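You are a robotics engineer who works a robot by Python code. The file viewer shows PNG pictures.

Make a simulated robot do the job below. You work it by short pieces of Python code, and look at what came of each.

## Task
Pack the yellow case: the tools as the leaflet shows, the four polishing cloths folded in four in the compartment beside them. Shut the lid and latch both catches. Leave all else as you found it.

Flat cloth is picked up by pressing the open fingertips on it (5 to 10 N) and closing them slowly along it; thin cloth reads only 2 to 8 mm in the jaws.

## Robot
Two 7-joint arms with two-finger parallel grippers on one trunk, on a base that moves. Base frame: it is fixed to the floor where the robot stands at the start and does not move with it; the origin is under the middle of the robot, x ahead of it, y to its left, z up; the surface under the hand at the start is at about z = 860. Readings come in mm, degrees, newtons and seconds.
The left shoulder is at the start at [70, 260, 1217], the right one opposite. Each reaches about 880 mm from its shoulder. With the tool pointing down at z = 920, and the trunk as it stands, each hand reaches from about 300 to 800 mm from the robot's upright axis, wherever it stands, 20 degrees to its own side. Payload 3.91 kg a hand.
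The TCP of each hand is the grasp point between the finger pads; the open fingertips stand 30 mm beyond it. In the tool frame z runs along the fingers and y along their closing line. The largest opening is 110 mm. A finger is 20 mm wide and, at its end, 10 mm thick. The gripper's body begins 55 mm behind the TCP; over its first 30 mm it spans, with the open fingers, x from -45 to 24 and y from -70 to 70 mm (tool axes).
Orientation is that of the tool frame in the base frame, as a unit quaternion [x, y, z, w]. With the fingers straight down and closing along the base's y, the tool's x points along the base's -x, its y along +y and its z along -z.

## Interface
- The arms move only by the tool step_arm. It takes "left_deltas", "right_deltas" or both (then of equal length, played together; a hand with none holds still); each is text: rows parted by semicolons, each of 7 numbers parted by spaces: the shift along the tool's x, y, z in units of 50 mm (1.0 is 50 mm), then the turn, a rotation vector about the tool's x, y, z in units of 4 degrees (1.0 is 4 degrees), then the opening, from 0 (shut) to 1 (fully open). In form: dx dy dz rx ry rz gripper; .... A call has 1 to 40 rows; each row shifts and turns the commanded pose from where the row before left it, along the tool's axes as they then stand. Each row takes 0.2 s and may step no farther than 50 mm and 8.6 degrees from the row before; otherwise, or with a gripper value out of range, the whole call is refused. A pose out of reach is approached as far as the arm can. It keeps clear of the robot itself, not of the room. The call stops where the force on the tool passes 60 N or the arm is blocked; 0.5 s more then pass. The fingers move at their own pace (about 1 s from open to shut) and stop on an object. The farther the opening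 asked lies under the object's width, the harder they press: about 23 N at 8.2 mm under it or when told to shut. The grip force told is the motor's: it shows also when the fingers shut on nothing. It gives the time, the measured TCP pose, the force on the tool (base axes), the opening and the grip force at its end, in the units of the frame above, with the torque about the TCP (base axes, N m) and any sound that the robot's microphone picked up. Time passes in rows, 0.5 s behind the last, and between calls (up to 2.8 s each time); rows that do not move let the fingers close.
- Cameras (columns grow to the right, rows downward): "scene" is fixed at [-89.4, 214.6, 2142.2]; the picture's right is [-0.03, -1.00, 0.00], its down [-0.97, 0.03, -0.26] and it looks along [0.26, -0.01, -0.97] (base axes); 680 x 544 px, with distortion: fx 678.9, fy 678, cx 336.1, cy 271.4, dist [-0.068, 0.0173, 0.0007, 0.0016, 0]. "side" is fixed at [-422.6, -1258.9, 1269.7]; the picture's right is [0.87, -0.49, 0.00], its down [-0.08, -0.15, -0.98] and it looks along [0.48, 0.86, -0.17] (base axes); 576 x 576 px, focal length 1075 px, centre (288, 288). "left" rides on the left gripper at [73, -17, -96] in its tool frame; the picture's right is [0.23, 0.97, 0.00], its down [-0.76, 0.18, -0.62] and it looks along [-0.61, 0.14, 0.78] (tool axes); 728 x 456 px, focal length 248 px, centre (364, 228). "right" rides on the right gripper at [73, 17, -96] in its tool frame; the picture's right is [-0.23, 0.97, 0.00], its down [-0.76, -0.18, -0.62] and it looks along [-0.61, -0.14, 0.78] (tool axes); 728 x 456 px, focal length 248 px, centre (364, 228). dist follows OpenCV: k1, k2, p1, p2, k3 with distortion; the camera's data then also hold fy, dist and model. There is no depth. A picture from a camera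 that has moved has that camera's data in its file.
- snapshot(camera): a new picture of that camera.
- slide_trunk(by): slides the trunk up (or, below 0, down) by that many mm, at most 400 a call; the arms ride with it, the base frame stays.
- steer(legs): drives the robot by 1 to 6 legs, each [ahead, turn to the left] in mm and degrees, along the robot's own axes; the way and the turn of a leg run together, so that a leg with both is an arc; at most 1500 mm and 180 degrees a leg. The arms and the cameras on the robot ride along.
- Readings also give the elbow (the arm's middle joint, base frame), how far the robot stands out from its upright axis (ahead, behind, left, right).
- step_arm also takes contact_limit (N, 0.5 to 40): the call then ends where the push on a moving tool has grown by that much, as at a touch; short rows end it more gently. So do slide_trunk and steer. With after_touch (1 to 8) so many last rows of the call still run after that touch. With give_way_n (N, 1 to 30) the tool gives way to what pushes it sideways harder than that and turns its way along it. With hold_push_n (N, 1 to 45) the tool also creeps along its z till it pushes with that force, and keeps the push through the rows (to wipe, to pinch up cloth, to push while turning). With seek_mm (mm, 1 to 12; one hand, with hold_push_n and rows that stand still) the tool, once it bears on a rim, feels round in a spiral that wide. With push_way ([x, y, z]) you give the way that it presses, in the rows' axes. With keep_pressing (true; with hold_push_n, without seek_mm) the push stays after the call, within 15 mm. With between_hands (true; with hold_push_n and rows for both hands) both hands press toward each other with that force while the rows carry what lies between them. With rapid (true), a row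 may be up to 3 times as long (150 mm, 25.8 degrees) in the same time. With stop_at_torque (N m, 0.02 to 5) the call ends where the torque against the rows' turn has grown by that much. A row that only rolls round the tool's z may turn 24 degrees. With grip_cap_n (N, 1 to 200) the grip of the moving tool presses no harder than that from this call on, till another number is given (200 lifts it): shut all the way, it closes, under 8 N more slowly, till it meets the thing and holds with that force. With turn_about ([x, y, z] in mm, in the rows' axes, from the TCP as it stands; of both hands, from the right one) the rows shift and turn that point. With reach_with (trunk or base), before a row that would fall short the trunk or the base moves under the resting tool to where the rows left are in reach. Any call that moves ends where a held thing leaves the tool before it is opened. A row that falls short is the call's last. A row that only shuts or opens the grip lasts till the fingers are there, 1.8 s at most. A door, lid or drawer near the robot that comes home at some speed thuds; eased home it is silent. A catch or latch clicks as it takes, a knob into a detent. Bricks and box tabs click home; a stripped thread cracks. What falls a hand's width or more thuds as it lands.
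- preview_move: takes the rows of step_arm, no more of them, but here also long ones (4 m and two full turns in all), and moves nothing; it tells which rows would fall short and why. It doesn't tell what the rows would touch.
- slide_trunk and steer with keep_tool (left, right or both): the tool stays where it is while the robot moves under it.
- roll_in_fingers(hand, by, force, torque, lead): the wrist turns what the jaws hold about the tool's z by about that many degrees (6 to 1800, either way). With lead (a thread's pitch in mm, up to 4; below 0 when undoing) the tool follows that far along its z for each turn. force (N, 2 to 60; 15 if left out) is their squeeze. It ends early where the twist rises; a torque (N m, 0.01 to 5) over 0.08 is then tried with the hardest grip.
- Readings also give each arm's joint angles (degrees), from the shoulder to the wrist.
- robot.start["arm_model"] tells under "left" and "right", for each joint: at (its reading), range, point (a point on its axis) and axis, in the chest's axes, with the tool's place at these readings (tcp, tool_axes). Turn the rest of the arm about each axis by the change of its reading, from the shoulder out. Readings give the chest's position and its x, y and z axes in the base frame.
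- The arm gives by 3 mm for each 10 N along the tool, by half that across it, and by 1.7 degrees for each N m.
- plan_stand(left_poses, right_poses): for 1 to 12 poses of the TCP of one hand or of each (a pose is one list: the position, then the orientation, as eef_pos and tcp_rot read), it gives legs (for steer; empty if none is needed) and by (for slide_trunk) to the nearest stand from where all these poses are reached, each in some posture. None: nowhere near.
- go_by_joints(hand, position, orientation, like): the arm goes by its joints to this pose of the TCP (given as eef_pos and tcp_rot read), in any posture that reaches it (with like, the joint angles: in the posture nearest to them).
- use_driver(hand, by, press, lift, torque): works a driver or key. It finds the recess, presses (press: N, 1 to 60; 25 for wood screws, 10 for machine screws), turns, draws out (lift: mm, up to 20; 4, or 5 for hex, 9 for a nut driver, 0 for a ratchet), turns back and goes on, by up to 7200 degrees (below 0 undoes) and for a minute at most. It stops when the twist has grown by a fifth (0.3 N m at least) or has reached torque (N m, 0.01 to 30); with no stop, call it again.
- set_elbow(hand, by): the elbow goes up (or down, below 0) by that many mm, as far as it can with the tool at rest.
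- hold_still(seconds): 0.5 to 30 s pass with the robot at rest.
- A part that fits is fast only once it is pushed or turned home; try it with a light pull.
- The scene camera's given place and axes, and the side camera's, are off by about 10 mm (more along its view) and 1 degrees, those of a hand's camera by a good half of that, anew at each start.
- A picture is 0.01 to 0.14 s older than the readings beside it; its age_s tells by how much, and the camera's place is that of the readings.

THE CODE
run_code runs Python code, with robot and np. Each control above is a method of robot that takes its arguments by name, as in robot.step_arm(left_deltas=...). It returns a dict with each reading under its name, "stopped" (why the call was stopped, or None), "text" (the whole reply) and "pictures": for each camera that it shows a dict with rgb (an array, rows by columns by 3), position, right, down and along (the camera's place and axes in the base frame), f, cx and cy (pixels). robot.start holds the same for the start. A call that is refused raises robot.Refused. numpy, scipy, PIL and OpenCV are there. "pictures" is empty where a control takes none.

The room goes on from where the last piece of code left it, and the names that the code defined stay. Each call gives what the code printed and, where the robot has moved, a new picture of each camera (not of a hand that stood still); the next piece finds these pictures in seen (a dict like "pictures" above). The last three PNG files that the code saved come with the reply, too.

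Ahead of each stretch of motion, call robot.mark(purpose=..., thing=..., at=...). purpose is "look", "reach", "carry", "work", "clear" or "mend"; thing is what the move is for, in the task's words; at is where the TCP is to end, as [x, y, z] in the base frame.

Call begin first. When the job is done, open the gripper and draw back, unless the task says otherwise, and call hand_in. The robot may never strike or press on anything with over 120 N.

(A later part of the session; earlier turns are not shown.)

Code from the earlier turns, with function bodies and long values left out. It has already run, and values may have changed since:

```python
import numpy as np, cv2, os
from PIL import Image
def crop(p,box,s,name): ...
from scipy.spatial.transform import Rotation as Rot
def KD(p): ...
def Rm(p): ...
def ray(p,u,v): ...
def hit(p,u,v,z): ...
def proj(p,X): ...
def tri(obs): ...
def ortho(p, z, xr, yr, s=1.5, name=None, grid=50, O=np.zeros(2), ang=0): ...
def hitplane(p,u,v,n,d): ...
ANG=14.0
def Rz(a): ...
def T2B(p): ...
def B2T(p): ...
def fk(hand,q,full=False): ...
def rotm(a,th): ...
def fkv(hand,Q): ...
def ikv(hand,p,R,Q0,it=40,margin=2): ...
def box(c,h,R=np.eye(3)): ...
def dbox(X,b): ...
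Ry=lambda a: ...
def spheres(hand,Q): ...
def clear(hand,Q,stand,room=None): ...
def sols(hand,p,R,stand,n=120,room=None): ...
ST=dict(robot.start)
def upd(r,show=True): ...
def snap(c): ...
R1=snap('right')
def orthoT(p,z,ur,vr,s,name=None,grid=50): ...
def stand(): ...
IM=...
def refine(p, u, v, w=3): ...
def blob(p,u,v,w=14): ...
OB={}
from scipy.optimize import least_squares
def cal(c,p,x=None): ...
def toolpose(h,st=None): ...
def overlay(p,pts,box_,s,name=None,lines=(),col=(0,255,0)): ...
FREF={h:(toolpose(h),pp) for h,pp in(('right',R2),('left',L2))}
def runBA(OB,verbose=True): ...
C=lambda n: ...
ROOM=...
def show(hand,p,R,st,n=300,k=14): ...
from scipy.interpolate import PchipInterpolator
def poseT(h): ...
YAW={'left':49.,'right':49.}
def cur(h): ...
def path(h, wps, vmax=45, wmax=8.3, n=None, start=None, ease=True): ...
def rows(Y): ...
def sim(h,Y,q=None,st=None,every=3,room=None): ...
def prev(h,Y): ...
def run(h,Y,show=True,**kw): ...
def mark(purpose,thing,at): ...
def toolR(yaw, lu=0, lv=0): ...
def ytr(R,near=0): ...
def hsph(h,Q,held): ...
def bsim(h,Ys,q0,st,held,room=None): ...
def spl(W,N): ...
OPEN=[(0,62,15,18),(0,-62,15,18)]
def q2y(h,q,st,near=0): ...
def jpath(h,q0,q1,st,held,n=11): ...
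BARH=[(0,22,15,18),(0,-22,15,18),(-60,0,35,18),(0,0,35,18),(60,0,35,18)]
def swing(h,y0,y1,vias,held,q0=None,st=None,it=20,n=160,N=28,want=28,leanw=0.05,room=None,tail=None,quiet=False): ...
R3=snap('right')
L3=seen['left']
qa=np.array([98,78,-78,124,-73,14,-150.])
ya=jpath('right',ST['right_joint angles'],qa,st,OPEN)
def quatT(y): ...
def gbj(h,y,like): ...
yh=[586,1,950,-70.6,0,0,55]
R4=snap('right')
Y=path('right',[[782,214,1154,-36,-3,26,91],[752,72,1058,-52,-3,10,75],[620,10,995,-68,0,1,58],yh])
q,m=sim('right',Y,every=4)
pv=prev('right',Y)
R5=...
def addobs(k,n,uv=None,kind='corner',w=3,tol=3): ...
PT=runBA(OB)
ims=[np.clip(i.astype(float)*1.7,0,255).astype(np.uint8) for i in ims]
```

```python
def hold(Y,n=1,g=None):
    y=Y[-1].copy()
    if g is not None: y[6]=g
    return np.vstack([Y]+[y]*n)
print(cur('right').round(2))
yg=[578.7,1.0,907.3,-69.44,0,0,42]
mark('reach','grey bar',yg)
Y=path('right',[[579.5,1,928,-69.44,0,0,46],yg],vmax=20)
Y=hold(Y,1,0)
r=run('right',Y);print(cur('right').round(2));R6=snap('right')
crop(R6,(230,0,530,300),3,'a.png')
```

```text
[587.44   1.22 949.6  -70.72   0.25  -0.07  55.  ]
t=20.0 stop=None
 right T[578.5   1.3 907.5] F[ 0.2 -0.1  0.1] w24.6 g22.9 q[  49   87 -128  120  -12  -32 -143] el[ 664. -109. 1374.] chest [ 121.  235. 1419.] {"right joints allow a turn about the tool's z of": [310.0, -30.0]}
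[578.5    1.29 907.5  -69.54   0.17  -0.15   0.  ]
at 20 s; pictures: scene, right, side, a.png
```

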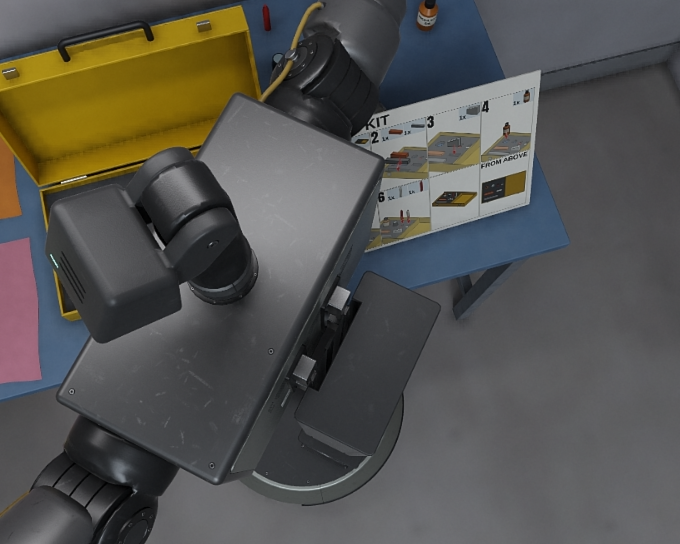

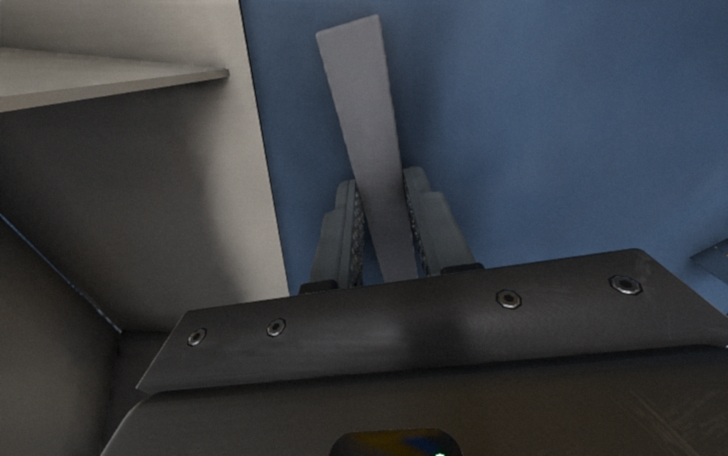

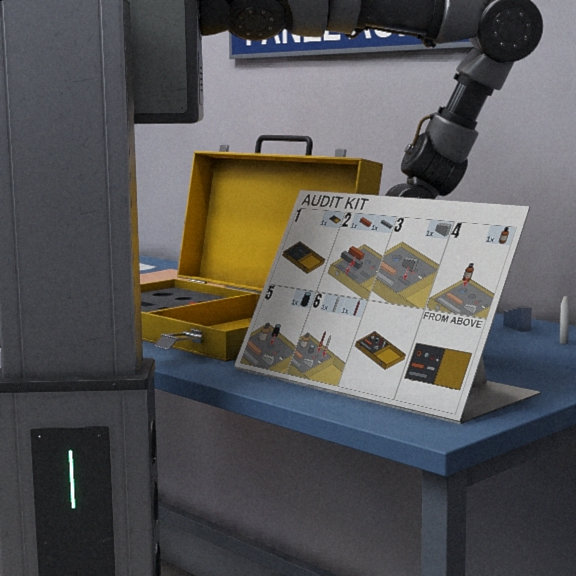

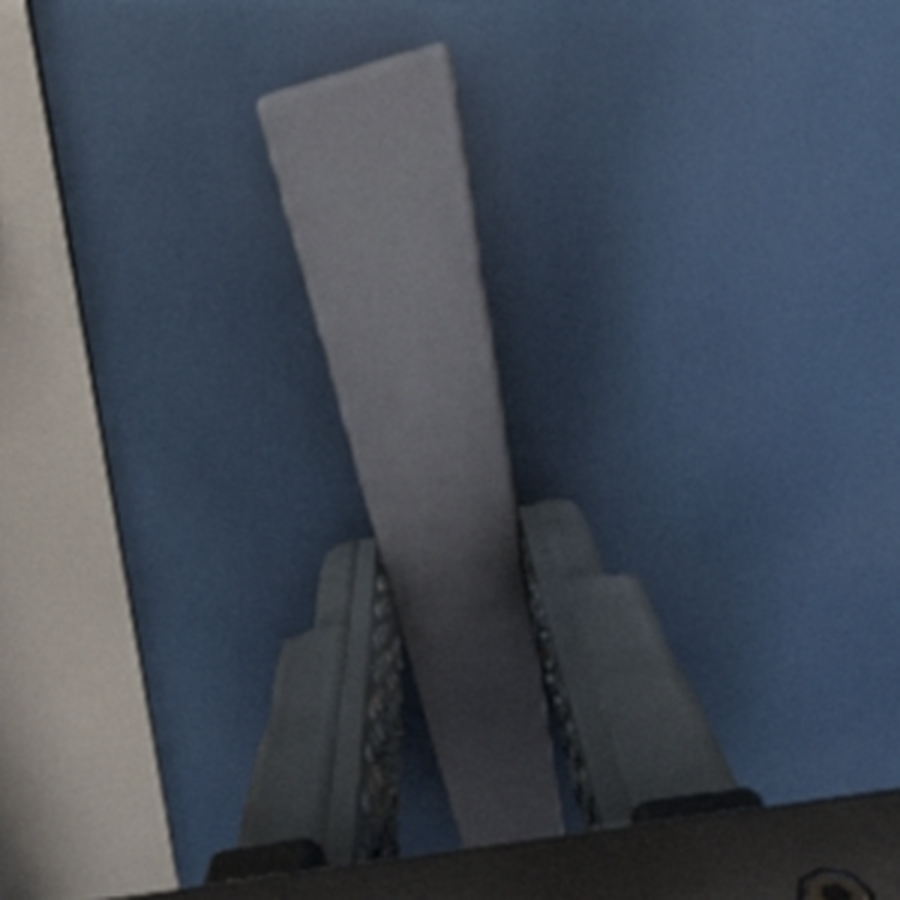

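```python
ROOM['tools']=box([820,-40,900],[95,215,42])
def go_swing(h,pre,y1,vias,held,tail=None,post=(),it=22,dry=False,**kw):
    Y0=path(h,pre) if pre else cur(h)[None]
    q,_=sim(h,Y0,every=0)
    WP=swing(h,Y0[-1],y1,vias,held,q0=q,it=it,tail=tail,**kw)
    Y=path(h,list(pre)+WP+list(post));q,m=sim(h,Y,every=0)
    mg,dr,db,QQ=bsim(h,Y[None],ST[h+'_joint angles'],stand(),held)
    pv=prev(h,Y);print(len(Y)-1,'rows; margin',mg.min().round(),'clear',dr[0].round().astype(int).tolist(),pv)
    return Y
yh=[402,526,965,-268.7,0,0,0]
Y=go_swing('right',[[580,2,945,-69.5,0,0,0]],yh,[[800,200,1170,0,26],[685,339,1313,-5,31],[480,453,1178,-15,8]],BARH,tail=[368,527,925,-268.7,0,0,0])
```

```text
cost 34.4 margin 8 room 28 body 15 maxdq 10 [  67.   -2. -107.   89.  -73.  -23.  139.]
[[ 580.    2.  945.  -70.    0.    0.    0.]
 [ 800.  215. 1199. -142.   -1.   35.    0.]
 [ 644.  356. 1300. -185.  -18.   44.    0.]
 [ 480.  467. 1153. -230.  -27.   18.    0.]
 [ 402.  526.  965. -269.    0.    0.    0.]]
31 rows; margin 6.0 clear [-6, 17, 59, 57, 40, 31, 11, 22, 27, 27, 42, 36, 33, 28, 36, 28, 47, 53, 43, 30, 37, 45, 50, 59, 67, 79, 88, 75, 62, 46, 19, 6] every row is in reach
at 20 s; pictures: scene, side
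```

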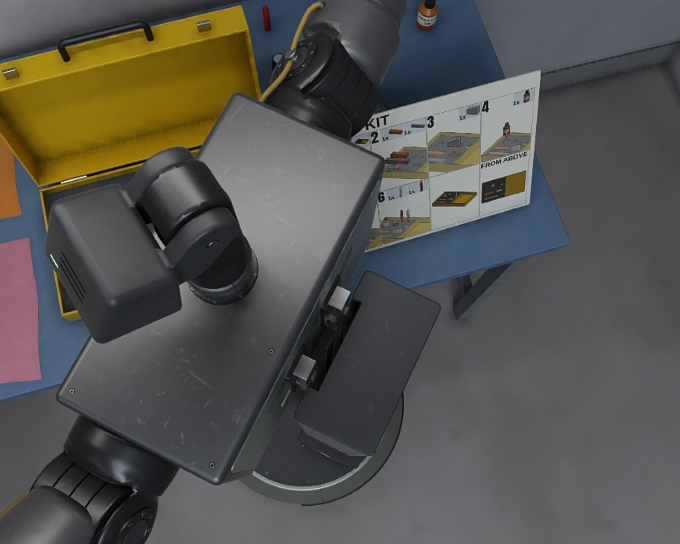

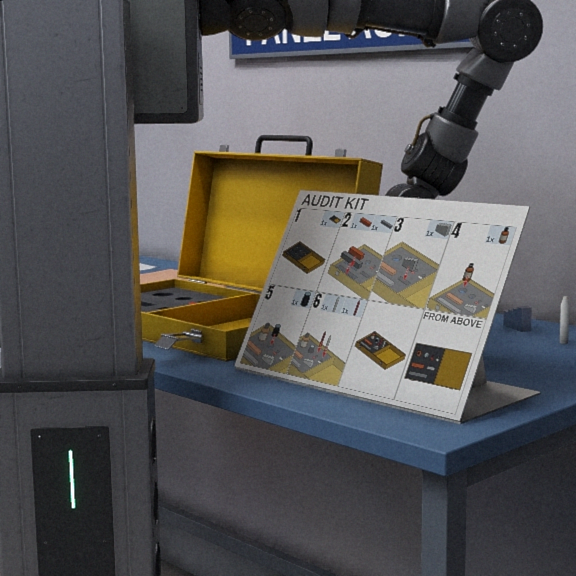

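```python
Sc=C('S0')
print('loupe',B2T(hit(Sc,279.6,69,862)),'top',B2T(hit(Sc,278.6,58.5,910)),'red',B2T(hit(Sc,267.4,27.5,862)),'gauge',B2T(hit(Sc,326,15,862)))
ROOM.pop('tools')
ROOM.update({'loupe':box([737,112,888],[17,17,28]),'red':box([848,116,902],[8,8,42]),'gauge':box([838,-12,885],[20,33,24]),'white':box([809,-138,902],[8,8,42]),'bottle':box([783,-215,903],[20,20,43]),'block':box([898,-192,875],[24,52,14])})
ROOM['case']=box([452,402,886],[132,232,26]);ROOM['lid']=box([645,405,1031],[30,232,130],Ry(12));ROOM['handle']=box([680,405,1176],[10,90,22])
Y=go_swing('right',[[582,2,955,-69.5,0,0,0]],yh,[[807,210,1168,0,26],[685,339,1313,-5,31],[480,453,1178,-15,8]],BARH,tail=[368,527,925,-268.7,0,0,0],leanw=0.3,it=26)
```

```text
loupe [749.65629962 115.43890192 862.        ] top [744.42924256 115.94916708 910.        ] red [855.74346513 117.6880641  862.        ] gauge [855.90235625 -12.78565476 862.        ]
cost 42.7 margin 8 room 28 body 15 maxdq 11 [  67.   -2. -107.   89.  -73.  -23.  139.]
[[ 582.    2.  955.  -70.    0.    0.    0.]
 [ 829.  222. 1148. -137.    1.   31.    0.]
 [ 660.  320. 1300. -180.  -11.   31.    0.]
 [ 469.  437. 1200. -223.  -30.    9.    0.]
 [ 402.  526.  965. -269.    0.    0.    0.]]
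32 rows; margin 6.0 clear [-6, 16, 59, 55, 38, 24, 20, 44, 29, 24, 38, 60, 51, 44, 22, 24, 31, 47, 45, 31, 32, 49, 69, 83, 93, 99, 104, 103, 84, 70, 49, 16, 0] every row is in reach
at 20 s; pictures: scene, side
```

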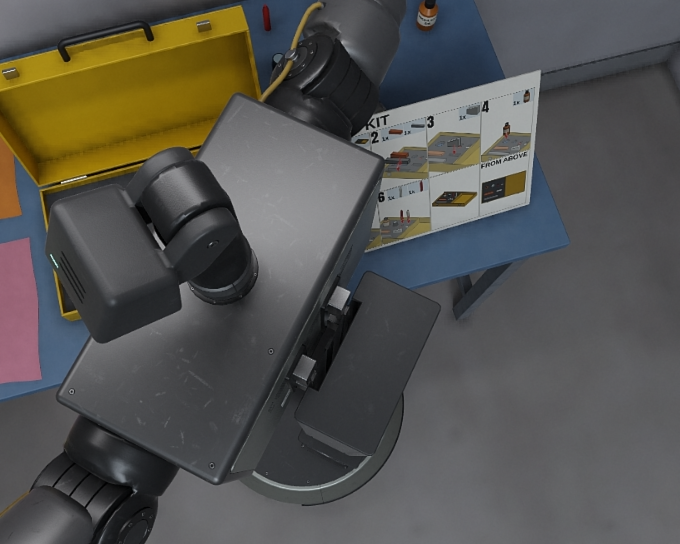

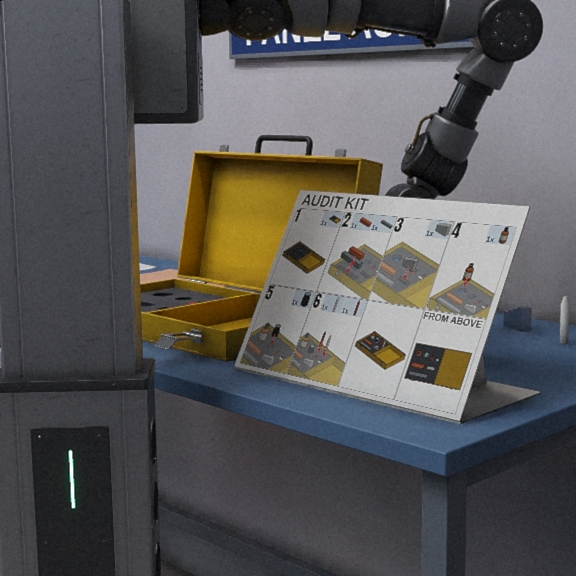

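```python
print('hook',B2T(tri([(C('R4'),214,227),(C('Sd'),341,150),(C('S0'),203.5,23)])[0]),B2T(tri([(C('R3'),189,228),(C('Sd'),224,146),(C('S0'),9.5,70.5)])[0]))
print('handle',B2T(tri([(C('R4'),319,166),(C('Sd'),309,138),(C('S0'),143,24)])[0]))
ROOM['hook1']=box([668,242,1168],[12,14,14]);ROOM['hook2']=box([662,562,1168],[12,14,14])
ROOM['loupe']=box([748,115,888],[18,18,30]);ROOM['red']=box([855,118,902],[8,8,42]);ROOM['gauge']=box([852,-12,885],[20,33,24])
mg,dr,db,QQ=bsim('right',Y[None],ST['right_joint angles'],stand(),BARH);print(dr.round())
```

```text
hook [ 669.38995477  243.49268666 1179.1       ] [ 659.34153892  561.98417688 1179.5       ]
handle [ 678.01528787  334.30349895 1198.8       ]
[[ -6.  16.  59.  55.  38.  24.  20.  44.  29.  24.  38.  60.  51.  44.  22.  22.  31.  47.  45.  31.  32.  49.  69.  83.  93.  99. 104. 103.  84.  70.  49.
   16.   0.]]
at 20 s; pictures: none, as the robot has not moved
```

```python
mark('carry','grey bar',[368,527,925])
r=run('right',Y);R7=snap('right');print(cur('right').round(2))
crop(R7,(200,0,620,300),3,'a.png')
```

```text
Traceback (most recent call last):
  File "code34", line 3, in <module>
    r=run('right',Y);R7=snap('right');print(cur('right').round(2))
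  File "code15", line 43, in run
    r=robot.step_arm(**{h+'_deltas':rows(Y)},**kw);upd(r,h if show else False)
Refused: row 18 steps farther than a row can; nothing moved
at 20 s; pictures: scene, side
```

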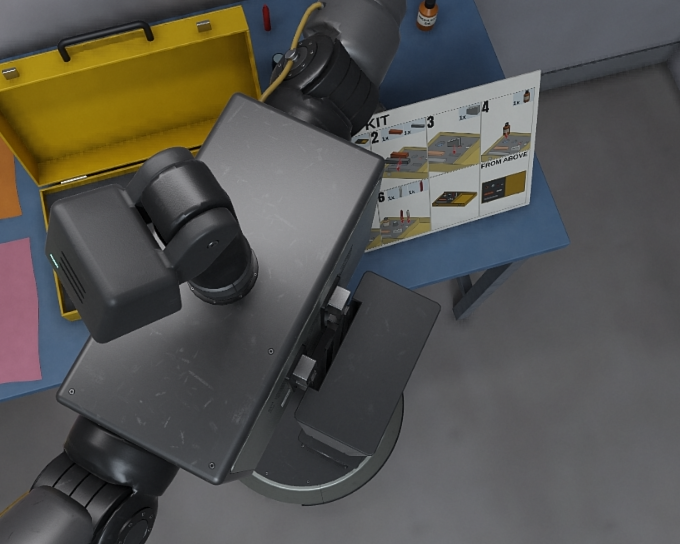

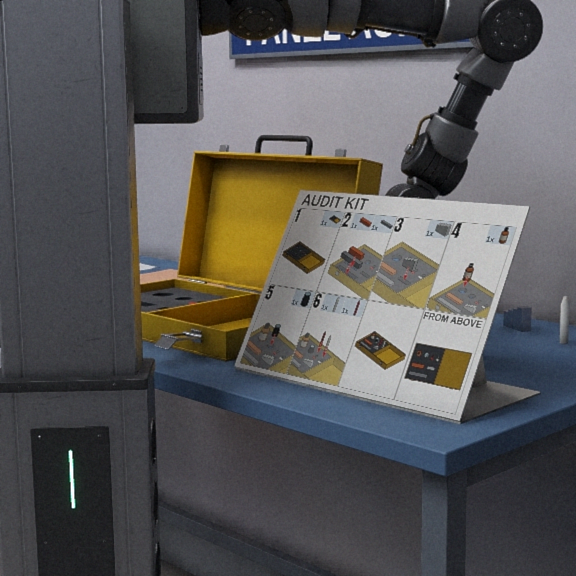

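```python
def path(h,wps,vmax=45,wmax=8.3,n=None,start=None,ease=True):
    W=[cur(h) if start is None else np.array(start,float)]
    for w in wps:
        w=list(w)+[None]*(7-len(w));W.append(np.array([b if a is None else a for a,b in zip(w,W[-1])],float))
    W=np.array(W)
    d=np.maximum(np.maximum(np.linalg.norm(np.diff(W[:,:3],axis=0),axis=1)/vmax,np.linalg.norm(np.diff(W[:,3:6],axis=0),axis=1)/wmax),1e-3)
    s=np.r_[0,np.cumsum(d)];f=PchipInterpolator(s,W) if len(W)>2 else (lambda x:W[0]+np.outer(np.atleast_1d(x)/s[-1],W[1]-W[0]))
    ss=np.linspace(0,s[-1],600);Y=f(ss);RR=Rot.from_matrix(toolR(Y[:,3],Y[:,4],Y[:,5]));ang=np.degrees((RR[:-1].inv()*RR[1:]).magnitude())
    c=np.r_[0,np.cumsum(np.maximum(np.maximum(np.linalg.norm(np.diff(Y[:,:3],axis=0),axis=1)/vmax,ang/wmax),1e-9))]
    N=n or max(1,int(np.ceil(c[-1]+(1 if ease and c[-1]>1.0 else 0))))
    w=np.ones(N)
    if ease and N>2: w[0]=.5;w[-1]=.5
    return np.vstack([W[0],f(np.interp(np.cumsum(w)/w.sum()*c[-1],c,ss))])
Y=path('right',Y[1:].tolist())
mg,dr,db,QQ=bsim('right',Y[None],ST['right_joint angles'],stand(),BARH);print(len(Y),dr.round(),mg.min())
mark('carry','grey bar',[368,527,925])
r=run('right',Y);R7=snap('right');print(cur('right').round(2))
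crop(R7,(200,0,620,300),3,'a.png')
```

```text
34 [[ -6.  16.  59.  55.  38.  24.  20.  44.  29.  24.  38.  60.  51.  45.  22.  21.  30.  47.  47.  34.  28.  45.  57.  79.  85.  95. 100. 104. 102.  84.  70.
   49.  16.   0.]] 6.3528813642140705
t=27.1 stop=None
 right T[401.3 525.9 966.2] F[ 0.2  0.  -2.1] w24.6 g23.1 q[  76    1 -111   96  -70  -17  142] el[ 586.  408. 1315.] chest [ 121.  235. 1420.] {"right joints allow a turn about the tool's z of": [30.0, -330.0]}
[ 401.26  525.95  966.2  -268.47    0.2     0.3     0.  ]
at 27 s; pictures: scene, right, side, a.png
```

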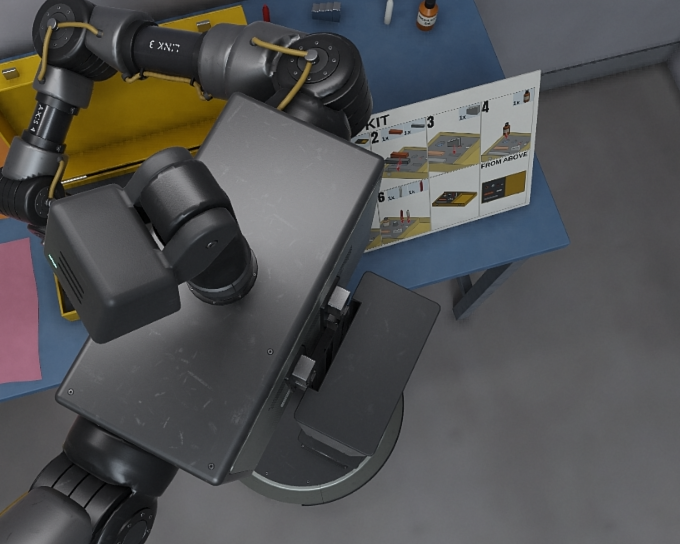

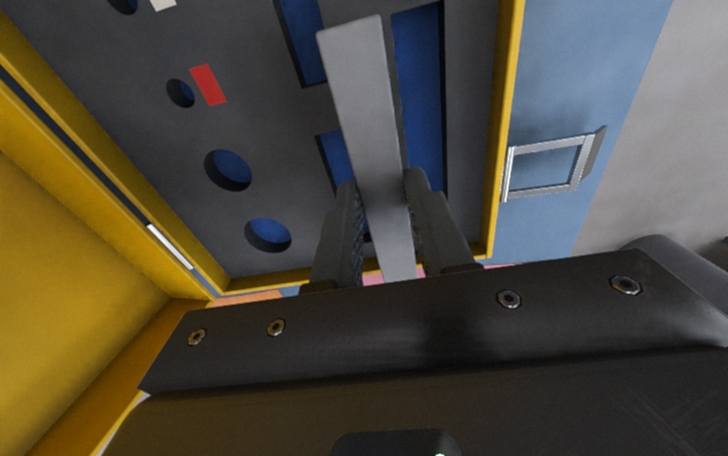

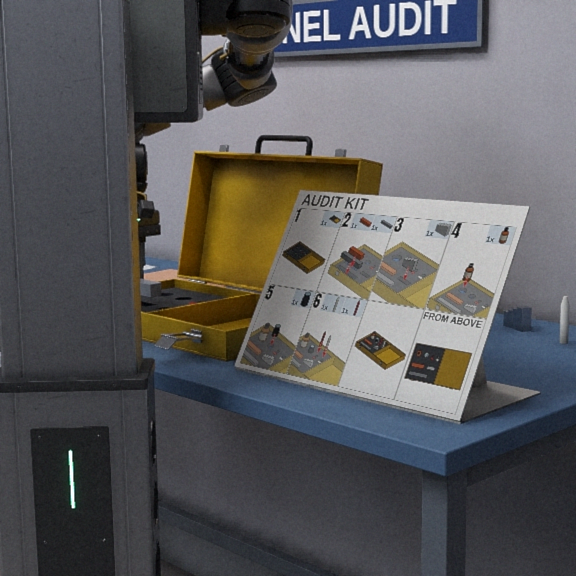

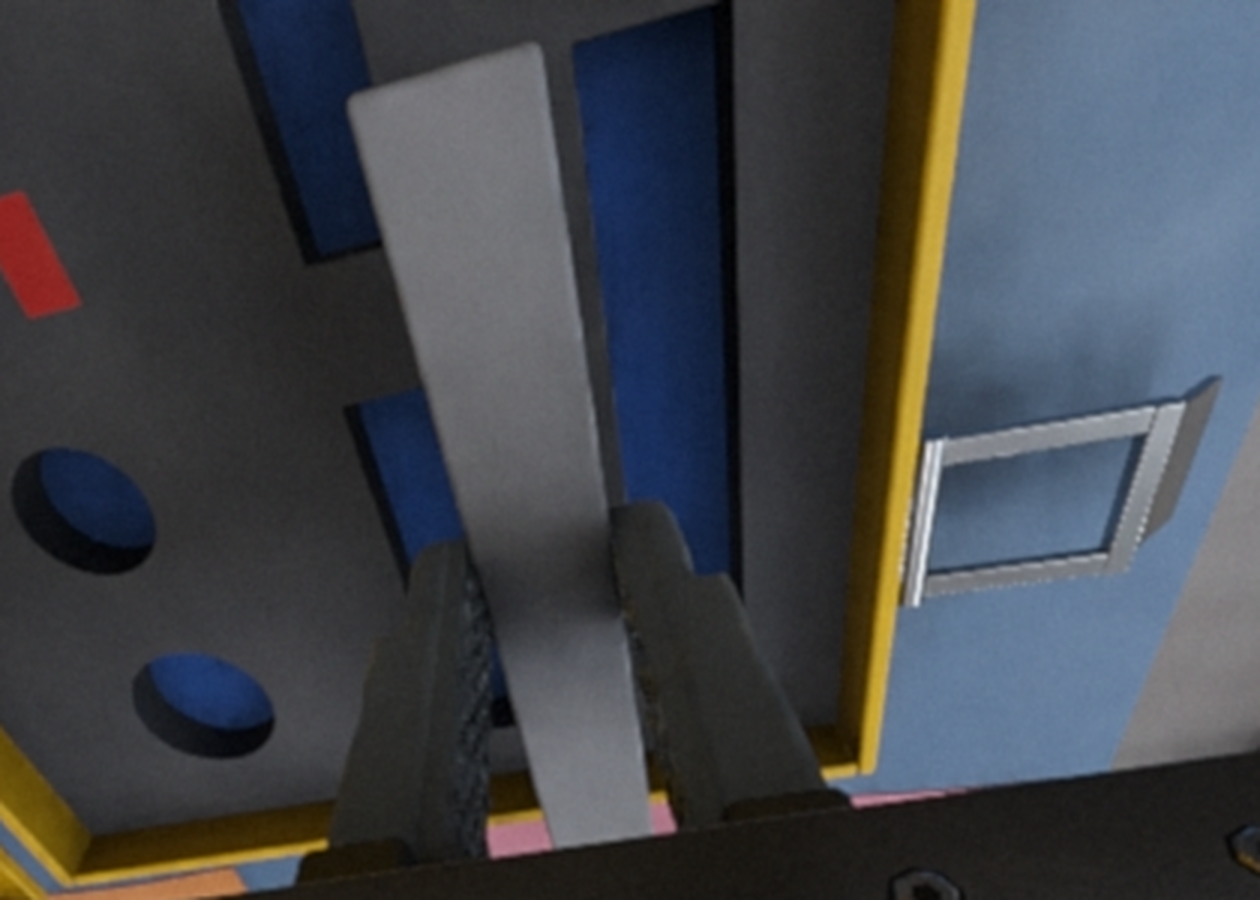

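```python
from scipy.ndimage import map_coordinates
MOUNT={}
for h in FREF:
    (t,R),pp=FREF[h];MOUNT[h]=(R.T@(pp['position']-t),Rm(pp)@R)
def toolof(h,p):
    R=Rm(p).T@MOUNT[h][1];return p['position']-R@MOUNT[h][0],R
def TB(X): return np.asarray(X,float)@Rz(ANG).T
def corners(lo,hi): return np.array([[a,b,c] for a in(lo[0],hi[0]) for b in(lo[1],hi[1]) for c in(lo[2],hi[2])],float)
def gmask(h,p,w,extra=()):
    t,R=toolof(h,p);q=cal(h,p);m=np.zeros(p['rgb'].shape[:2],np.uint8)
    for B in [corners([-11,s*w/2,-55],[11,s*(w/2+11),30]) for s in(1,-1)]+[corners([-11,s*w/2,-55],[11,s*(w/2+17),8]) for s in(1,-1)]+[corners([-45,-72,-80],[26,72,-54])]+list(extra):
        cv2.fillConvexPoly(m,cv2.convexHull(proj(q,t+B@R.T).astype(np.int32)),1)
    return cv2.dilate(m,np.ones((7,7),np.uint8))
def find_edges(q,X,Nw,chan,rad=3,mask=None,thr=2.0):
    # X base-frame points, Nw outward directions; finds the drop of chan going inward
    uv=proj(q,X);t=proj(q,X+np.cross(Nw[1],Nw[0]))-uv if isinstance(Nw,tuple) else None
    n=np.stack([t[:,1],-t[:,0]],1);n/=np.linalg.norm(n,axis=1,keepdims=True)+1e-9;n*=np.sign(((proj(q,X+Nw[0])-uv)*n).sum(1))[:,None]
    t/=np.linalg.norm(t,axis=1,keepdims=True)+1e-9
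    s=np.arange(-rad-1,rad+1.01,.25);pr=0
    for o in(-1,0,1):
        Pp=uv[:,None]+s[None,:,None]*n[:,None]+o*t[:,None];pr=pr+map_coordinates(chan,[Pp[...,1],Pp[...,0]],order=3,mode='nearest')/3
    g=(pr[:,4:]-pr[:,:-4]);sg=s[2:-2];i=np.argmax(g*np.exp(-(sg/(1.5*rad))**2),1);gm=g[np.arange(len(g)),i]
    W=np.maximum(g-0.4*gm[:,None],0)*(np.abs(sg[None]-sg[i][:,None])<=1.6);d=(W*sg).sum(1)/(W.sum(1)+1e-9)
    H,Wd=chan.shape;ok=(gm>thr)&(uv[:,0]>3)&(uv[:,0]<Wd-4)&(uv[:,1]>2)&(uv[:,1]<H-4)
    if mask is not None: ok&=mask[np.clip(uv[:,1].astype(int),0,H-1),np.clip(uv[:,0].astype(int),0,Wd-1)]==0
    return uv+d[:,None]*n,n,ok
def rect(c,L,W,a,z,nL=14,nW=4):
    R=Rz(a);X=[];N=[]
    for s in(1,-1):
        for f in np.linspace(-1,1,nL): X.append([s*W/2,f*(L/2-3),0]);N.append([s,0,0])
        for f in np.linspace(-1,1,nW): X.append([f*(W/2-3.5),s*L/2,0]);N.append([0,s,0])
    return np.array(X)@R.T+[c[0],c[1],z],np.array(N,float)@R.T
def circ(c,r,z,n=24):
    a=np.linspace(0,2*np.pi,n,endpoint=False);N=np.stack([np.cos(a),np.sin(a),0*a],1);return N*r+[c[0],c[1],z],N
FK_=['bar','block','gauge','bottle','loupe','red','white']
FO=np.array([1.3,893, 368.3,527,152,27, 427.5,553,102,27, 430.5,443,62,22.5, 511.5,579.5,21, 513.5,515,17, 514.5,462,8, 515.5,416,8])
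def foam(x):
    o=[rect(x[2+4*i:4+4*i],x[4+4*i],x[5+4*i],x[0],x[1]) for i in range(3)]+[circ(x[14+3*i:16+3*i],x[16+3*i],x[1],24 if i<2 else 12) for i in range(4)]
    return np.vstack([a for a,b in o]),np.vstack([b for a,b in o])
UP=np.array([0,0,1.])
def fit_foam(views,x0,free_cal=False,rad=(3,2,2)):
    x=x0.copy();off=np.zeros((len(views),2))
    for rd in rad:
        X,N=foam(x);E=[]
        for (q,m),o in zip(views,off):
            E.append(find_edges(q,TB(X+np.r_[o,0]),(TB(N),np.tile(UP,(len(N),1))),q['rgb'][...,0].astype(float),rd,m))
        def f(z):
            X,_=foam(z[:len(x)]);O=z[len(x):].reshape(-1,2)
            return np.concatenate([(((proj(q,TB(X+np.r_[o,0]))-e)*n).sum(1))[ok]/0.3 for (q,m),(e,n,ok),o in zip(views,E,O)]+[O.ravel()/0.15,(z[:len(x)]-x0)/3])
        s=least_squares(f,np.r_[x,off.ravel()],loss='soft_l1');x=s.x[:len(x)];off=s.x[len(x):].reshape(-1,2)
    print('rms',np.sqrt(np.mean(s.fun**2)).round(2),[int(e[2].sum()) for e in E],'offsets',off.round(2).tolist());return x,off
BARBOX=corners([-77,-14,21],[77,14,48])
IM['R7']=('right',R7);addobs('red','R7',kind='blob',w=32,tol=4)
VIEWS=[(C(n),gmask(*IM[n],110)) for n in('L0','L1','R2','R3','R4')]+[(C('R7'),gmask('right',R7,24.6,[BARBOX]))]
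FO1,off=fit_foam(VIEWS,FO);print(FO1[:2].round(2));print(FO1[2:14].reshape(3,4).round(2));print(FO1[14:].reshape(4,3).round(2))
def foam_lines(x,o=np.zeros(2)):
    Ls=[]
    for i in range(3):
        c=x[2+4*i:4+4*i];L,W=x[4+4*i:6+4*i];Ls.append(np.array([[W/2,L/2,0],[W/2,-L/2,0],[-W/2,-L/2,0],[-W/2,L/2,0],[W/2,L/2,0]])@Rz(x[0]).T+[c[0],c[1],x[1]])
    for i in range(4):
        X,_=circ(x[14+3*i:16+3*i],x[16+3*i],x[1],40);Ls.append(np.vstack([X,X[:1]]))
    return [TB(l+np.r_[o,0]) for l in Ls]
overlay(C('R7'),[],(100,0,520,280),3.4,'a.png',foam_lines(FO1,off[-1]))
```

```text
rms 0.67 [144, 144, 125, 131, 48, 103] offsets [[-0.03, -0.17], [0.07, -0.25], [-0.02, 0.21], [0.05, 0.25], [-0.17, -0.05], [0.05, 0.04]]
[  1.37 892.57]
[[368.25 526.59 151.59  26.85]
 [427.7  553.11 102.1   27.16]
 [430.26 443.07  62.24  22.34]]
[[511.98 579.96  20.86]
 [513.5  515.04  16.88]
 [514.75 462.12   7.84]
 [515.83 416.29   7.83]]
at 27 s; pictures: a.png
```

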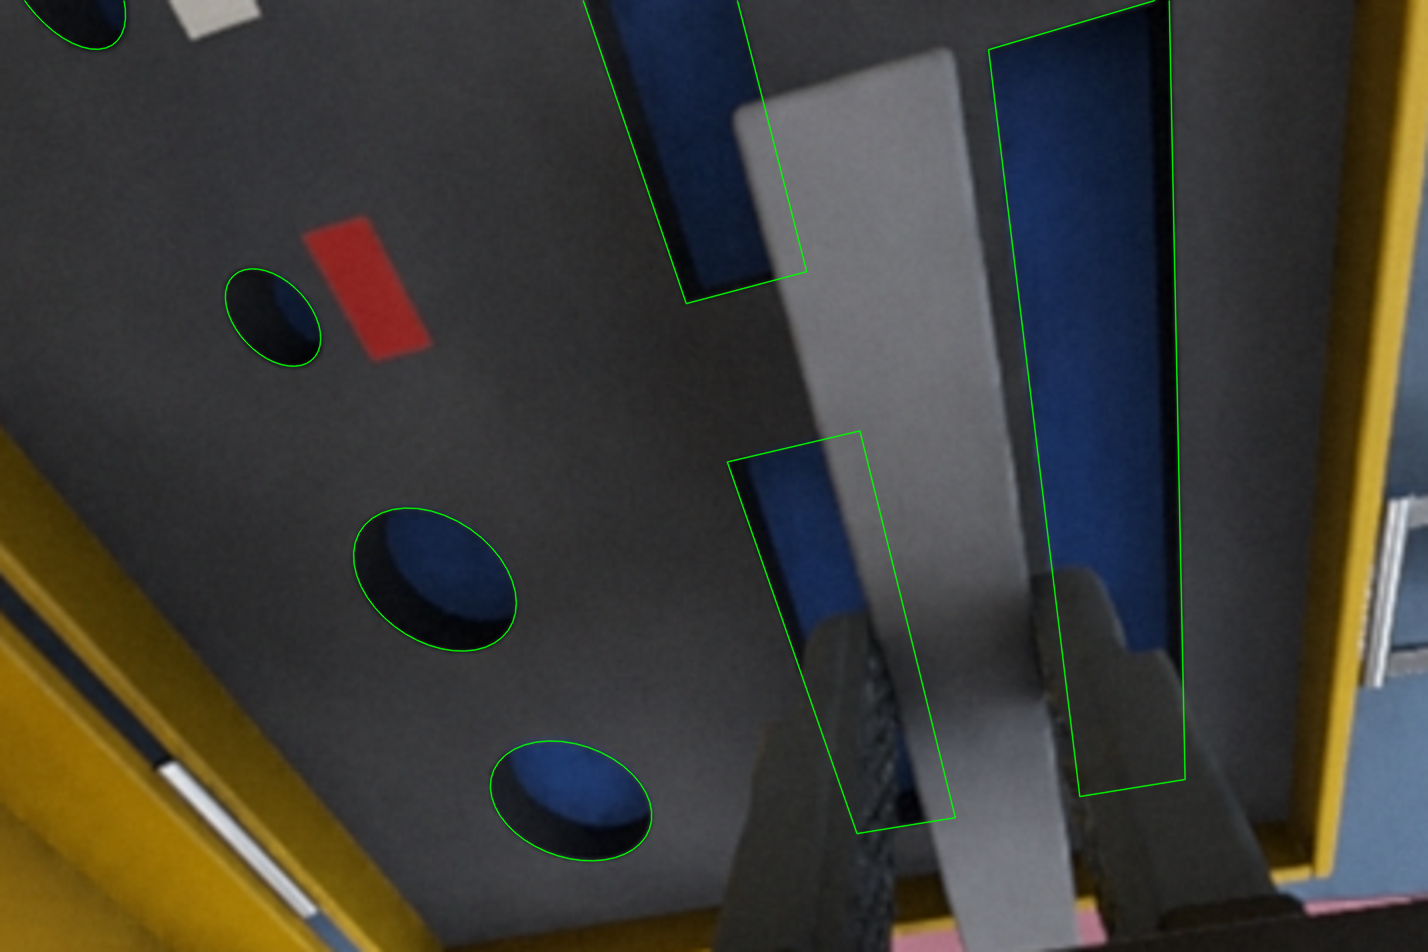

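```python
FO=FO1
def edges_any(q,X,N,T,rad=3,mask=None,thr=4):
    # colour edge of either sign
    uv=proj(q,X);t=proj(q,X+T)-uv;t/=np.linalg.norm(t,axis=1,keepdims=True)+1e-9;n=np.stack([t[:,1],-t[:,0]],1)
    s=np.arange(-rad-1,rad+1.01,.25);im=q['rgb'].astype(float);pr=0
    for o in(-1,0,1):
        Pp=uv[:,None]+s[None,:,None]*n[:,None]+o*t[:,None];pr=pr+np.stack([map_coordinates(im[...,k],[Pp[...,1],Pp[...,0]],order=3,mode='nearest') for k in range(3)],-1)/3
    g=np.linalg.norm(pr[:,4:]-pr[:,:-4],axis=-1);sg=s[2:-2];i=np.argmax(g*np.exp(-(sg/(1.5*rad))**2),1);gm=g[np.arange(len(g)),i]
    W=np.maximum(g-0.4*gm[:,None],0)*(np.abs(sg[None]-sg[i][:,None])<=1.6);d=(W*sg).sum(1)/(W.sum(1)+1e-9)
    H,Wd=im.shape[:2];ok=(gm>thr)&(uv[:,0]>3)&(uv[:,0]<Wd-4)&(uv[:,1]>2)&(uv[:,1]<H-4)
    if mask is not None: ok&=mask[np.clip(uv[:,1].astype(int),0,H-1),np.clip(uv[:,0].astype(int),0,Wd-1)]==0
    return uv+d[:,None]*n,n,ok
def fit_model(model,x0,sig,views,rad=(4,2.5,2),thr=4):
    # model(x,q)->X,T (base frame)
    x0=np.array(x0,float);x=x0.copy()
    for rd in rad:
        E=[]
        for q,m in views:
            X,T=model(x,q);E.append(edges_any(q,X,None,T,rd,m,thr))
        def f(z): return np.concatenate([(((proj(q,model(z,q)[0])-e)*n).sum(1))[ok]/0.3 for (q,m),(e,n,ok) in zip(views,E)]+[(z-x0)/sig])
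        s=least_squares(f,x,loss='soft_l1');x=s.x
    sd=np.sqrt(np.diag(np.linalg.inv(s.jac.T@s.jac)))
    print('fit',x.round(2),'sd',sd.round(2),'rms',np.sqrt(np.mean(s.fun**2)).round(2),[int(e[2].sum()) for e in E]);return x
def held_rect(h,p):
    t,R=toolof(h,p)
    def model(x,q):
        X,N=rect(x[:2],x[3],x[4],90+x[2],x[5],24,6);return t+X@R.T,np.cross(N,UP)@R.T
    return model
xb=fit_model(held_rect('right',R7),[0,0,0,150,25,23.2],np.array([3,3,3,.01,1,.01]),[(C('R7'),gmask('right',R7,24.6))])
xb2=fit_model(held_rect('right',R7),[0,0,0,150,25,23.2],np.array([3,3,3,.01,.01,3]),[(C('R7'),gmask('right',R7,24.6))])
def table_rect(x,q):
    X,N=rect(x[:2],x[3],x[4],x[2],x[5],20,6);return TB(X),TB(np.cross(N,UP))
xt=fit_model(table_rect,[578.7,1,20.5,150,25,884.3],np.array([3,3,3,3,3,3.]),[(C('R5'),gmask('right',R5,55)),(C('R4'),None),(C('R0'),None),(C('L0'),None)])
overlay(C('R7'),held_rect('right',R7)(xb,None)[0],(280,0,460,290),4,'a.png')
```

```text
fit [ -0.65  -0.14  -0.09 150.    25.06  23.2 ] sd [0.04 0.07 0.08 0.01 0.07 0.01] rms 0.63 [28]
fit [ -0.66  -0.13  -0.08 150.    25.    22.92] sd [0.04 0.08 0.08 0.01 0.01 0.33] rms 0.62 [28]
fit [578.53   1.22  20.47 149.79  24.73 884.65] sd [0.04 0.06 0.04 0.13 0.06 0.1 ] rms 0.77 [52, 52, 52, 52]
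at 27 s; pictures: a.png
```

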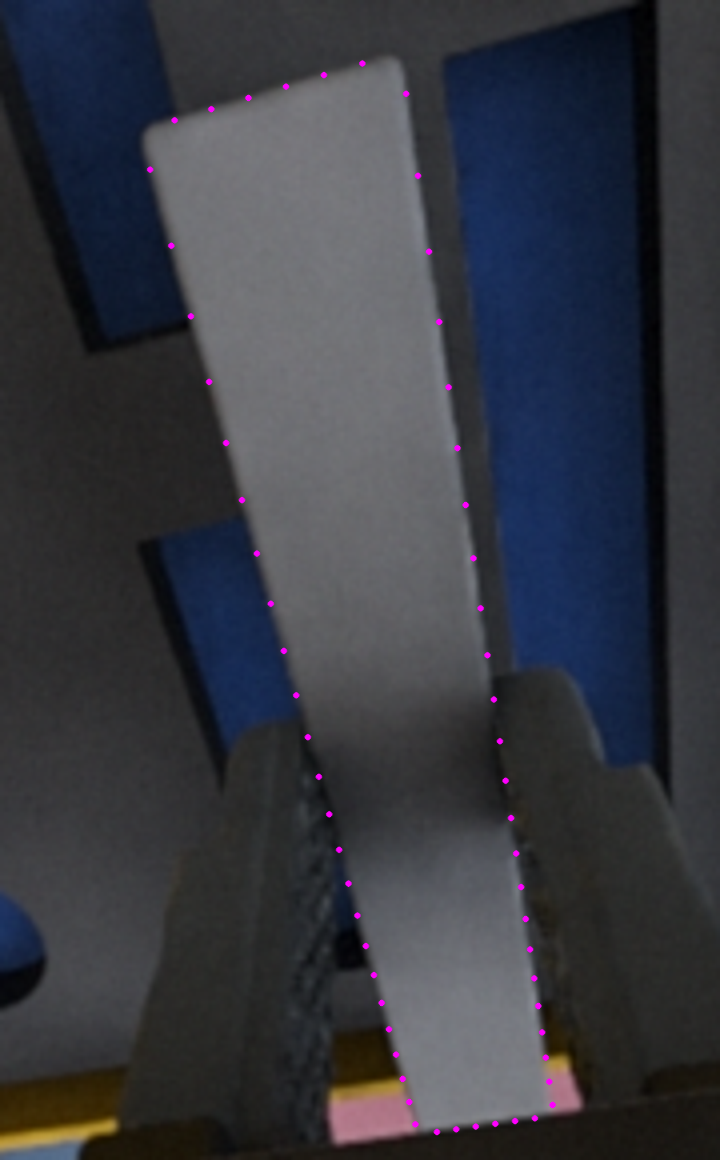

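```python
def insert(h,yt,ztop,zend,lim=6,via=None):
    y=list(yt);y[2]=ztop
    run(h,path(h,([via] if via else [])+[y],vmax=25));print(cur(h).round(2))
    y2=list(y);y2[2]=zend;y1=list(y);y1[2]=ztop-2
    r=run(h,path(h,[y1,y2],vmax=5,ease=False),contact_limit=lim);print(cur(h).round(2));return r
r=insert('right',[368.2,526.2,0,-268.63,0,0,0],945,921,via=[374,526.2,955,-268.63,0,0,0])
R8=snap('right');crop(R8,(200,0,620,300),3,'a.png')
```

```text
t=28.2 stop=None
 right T[368.  526.3 945.2] F[-0.1 -0.2 -1.7] w24.6 g23.5 q[  72   -3 -112   93  -70  -19  144] el[ 559.  419. 1295.] chest [ 121.  236. 1420.] {"right joints allow a turn about the tool's z of": [30.0, -330.0]}
[ 367.96  526.32  945.2  -268.89   -0.18   -0.14    0.  ]
t=30.1 stop=stopped in row 5 (right hand): the force on the tool changed by as much as was asked; the commanded pose now lies on the row's line, as far along as the tool got
 right T[368.  527.2 923.8] F[ 0.   0.  -1.8] w24.6 g23.3 q[  70   -3 -113   89  -68  -20  140] el[ 553.  417. 1280.] chest [ 121.  235. 1420.] {"right joints allow a turn about the tool's z of": [40.0, -330.0], 'stopped in row 5 (right hand)': "the force on the tool changed by as much as was asked; the commanded pose now lies on the row's line, as far along as the tool got"}
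[ 367.98  527.24  923.8  -268.4    -0.02   -0.16    0.  ]
at 30 s; pictures: scene, right, side, a.png
```

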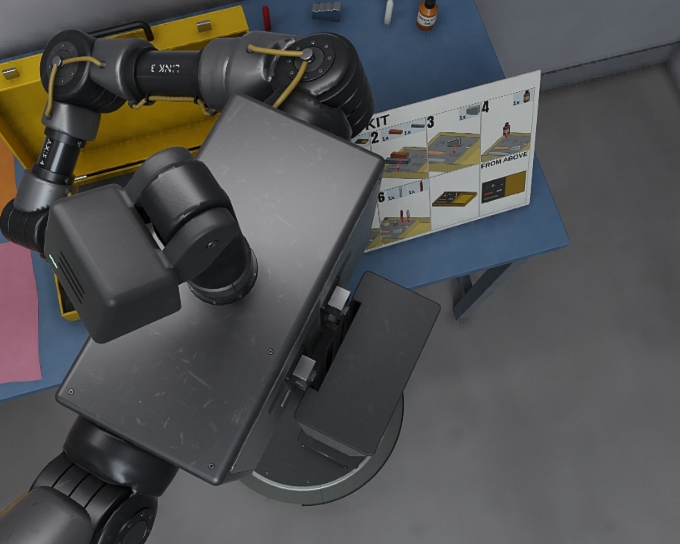

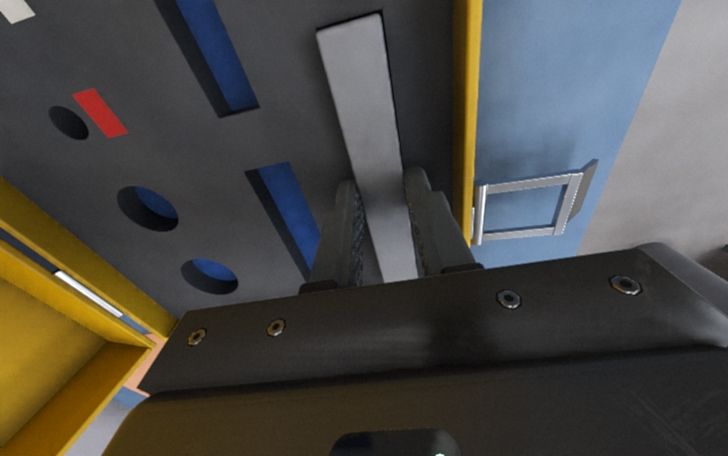

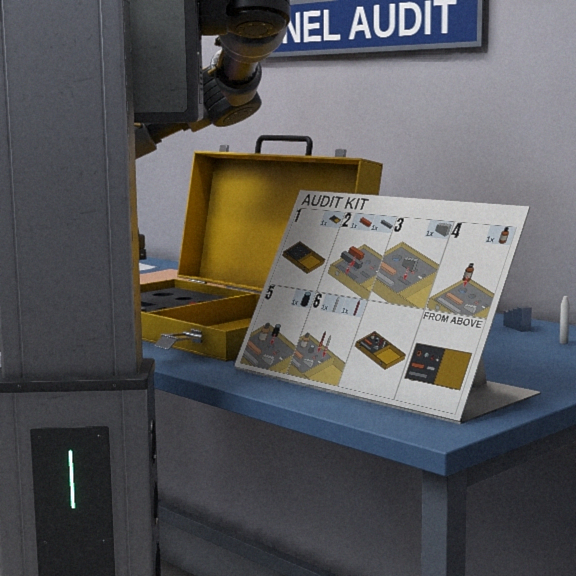

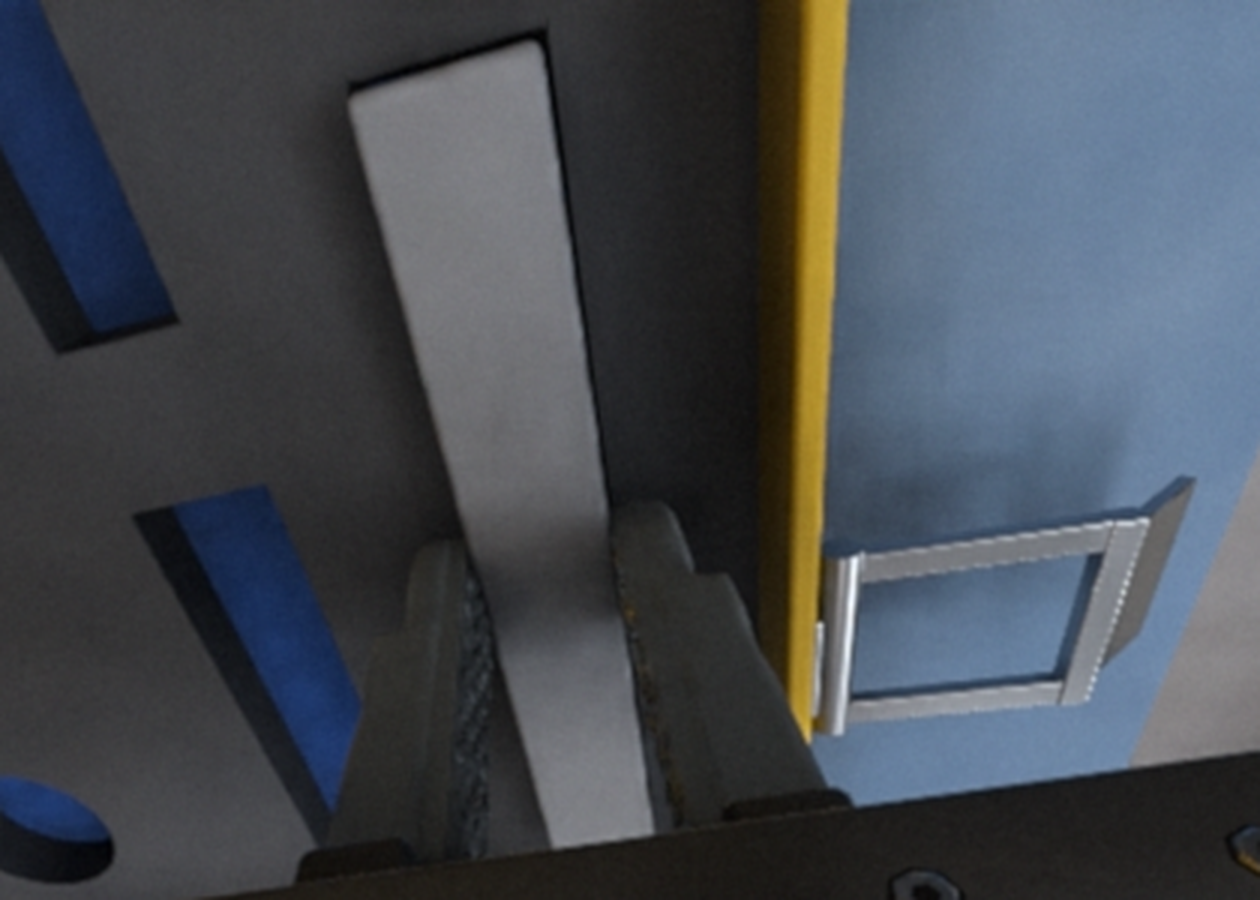

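```python
xo=fit_model(table_rect,[899,-192,12,100,25,886],np.array([8,8,5,.01,.01,1.]),[(C('R1'),gmask('right',R1,110))],rad=(2.5,2,1.5))
overlay(C('R1'),table_rect(xo,None)[0],(350,235,420,295),14,'a.png')
ROOM['wall']=box([1068,400,1200],[100,2000,1200])
yo=[xo[0]-10,xo[1]-2,1055,xo[2]-360,7,1.5,110]
Y=go_swing('right',[[368,527,950,-268.6,0,0,38]],yo,[[480,453,1178,-15,8],[690,330,1290,-5,30],[820,130,1120,2,22]],OPEN,leanw=0.1)
q,_=sim('right',Y,every=3);st=stand();st[3]-=95
y0=Y[-1].copy();y0[2]-=95
sim('right',path('right',[[xo[0],xo[1],908]],start=y0,vmax=20),q=q,st=st,every=1)
```

```text
fit [ 899. -192.   12.  100.   25.  886.] sd [8.   8.   5.   0.01 0.01 1.  ] rms 0.0 [0]
cost 32.3 margin 8 room 29 body 41 maxdq 8 [  81.   97. -116.   53.  -53.   21.   92.]
[[ 368.  527.  950. -269.    0.    0.   38.]
 [ 520.  428. 1179. -289.  -14.    6.   57.]
 [ 622.  366. 1283. -301.   -8.   25.   67.]
 [ 812.   84. 1149. -326.   -4.   25.   90.]
 [ 889. -194. 1055. -348.    7.    2.  110.]]
27 rows; margin 8.0 clear [-21, 1, 44, 80, 112, 101, 77, 61, 43, 28, 29, 31, 31, 35, 51, 34, 32, 32, 39, 49, 75, 64, 54, 45, 39, 34, 32, 32] every row is in reach
0 [ 368.  527.  924. -268.   -0.   -0.] [  70.   -3. -113.   89.  -68.  -20.  140.] True 53 13 [ 553.  416. 1280.]
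3 [ 392.  510. 1029. -273.   -3.    1.] [  80.    5. -104.  108.  -75.  -14.  154.] True 102 32 [ 608.  399. 1346.]
6 [ 471.  459. 1124. -283.  -11.    3.] [ 88.  27. -95. 124. -75.  -1. 159.] True 76 71 [ 701.  293. 1405.]
9 [ 551.  410. 1220. -293.  -12.   11.] [ 98.  47. -88. 132. -75.  10. 160.] True 66 103 [ 739.  163. 1462.]
12 [ 642.  349. 1281. -303.   -8.   25.] [104.  70. -83. 133. -75.  14. 151.] True 105 132 [ 725.   11. 1463.]
15 [ 722.  251. 1237. -313.   -6.   25.] [100.  86. -87. 122. -76.  15. 132.] True 107 142 [ 684.  -85. 1431.]
18 [ 783.  148. 1179. -321.   -5.   25.] [ 94.  97. -93. 107. -72.  17. 114.] True 101 143 [ 643. -138. 1418.]
21 [ 832.   33. 1129. -331.   -3.   23.] [ 89. 101. -98.  87. -69.  21.  98.] True 63 143 [ 624. -158. 1416.]
24 [ 869.  -89. 1087. -340.    2.   13.] [  84.   99. -104.   67.  -65.   21.   90.] True 38 143 [ 629. -153. 1416.]
27 [ 889. -194. 1055. -348.    7.    2.] [  80.   97. -116.   53.  -53.   22.   92.] True 31 143 [ 638. -143. 1410.]
0 [ 889. -194.  960. -348.    7.    2.] [  80.   97. -116.   53.  -53.   22.   92.] True 31 143 [ 638. -143. 1315.]
1 [ 891. -194.  951. -348.    7.    2.] [  79.   96. -119.   53.  -50.   23.   94.] True 30 143 [ 642. -139. 1313.]
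2 [ 894. -193.  934. -348.    7.    2.] [  78.   94. -125.   52.  -43.   27.   99.] True 26 143 [ 651. -129. 1307.]
3 [ 897. -192.  917. -348.    7.    2.] [  76.   91. -132.   50.  -34.   30.  106.] True 23 143 [ 659. -118. 1301.]
4 [ 899. -192.  908. -348.    7.    2.] [  74.   89. -134.   50.  -29.   32.  110.] True 21 143 [ 664. -112. 1297.]
at 30 s; pictures: scene, side, a.png
```

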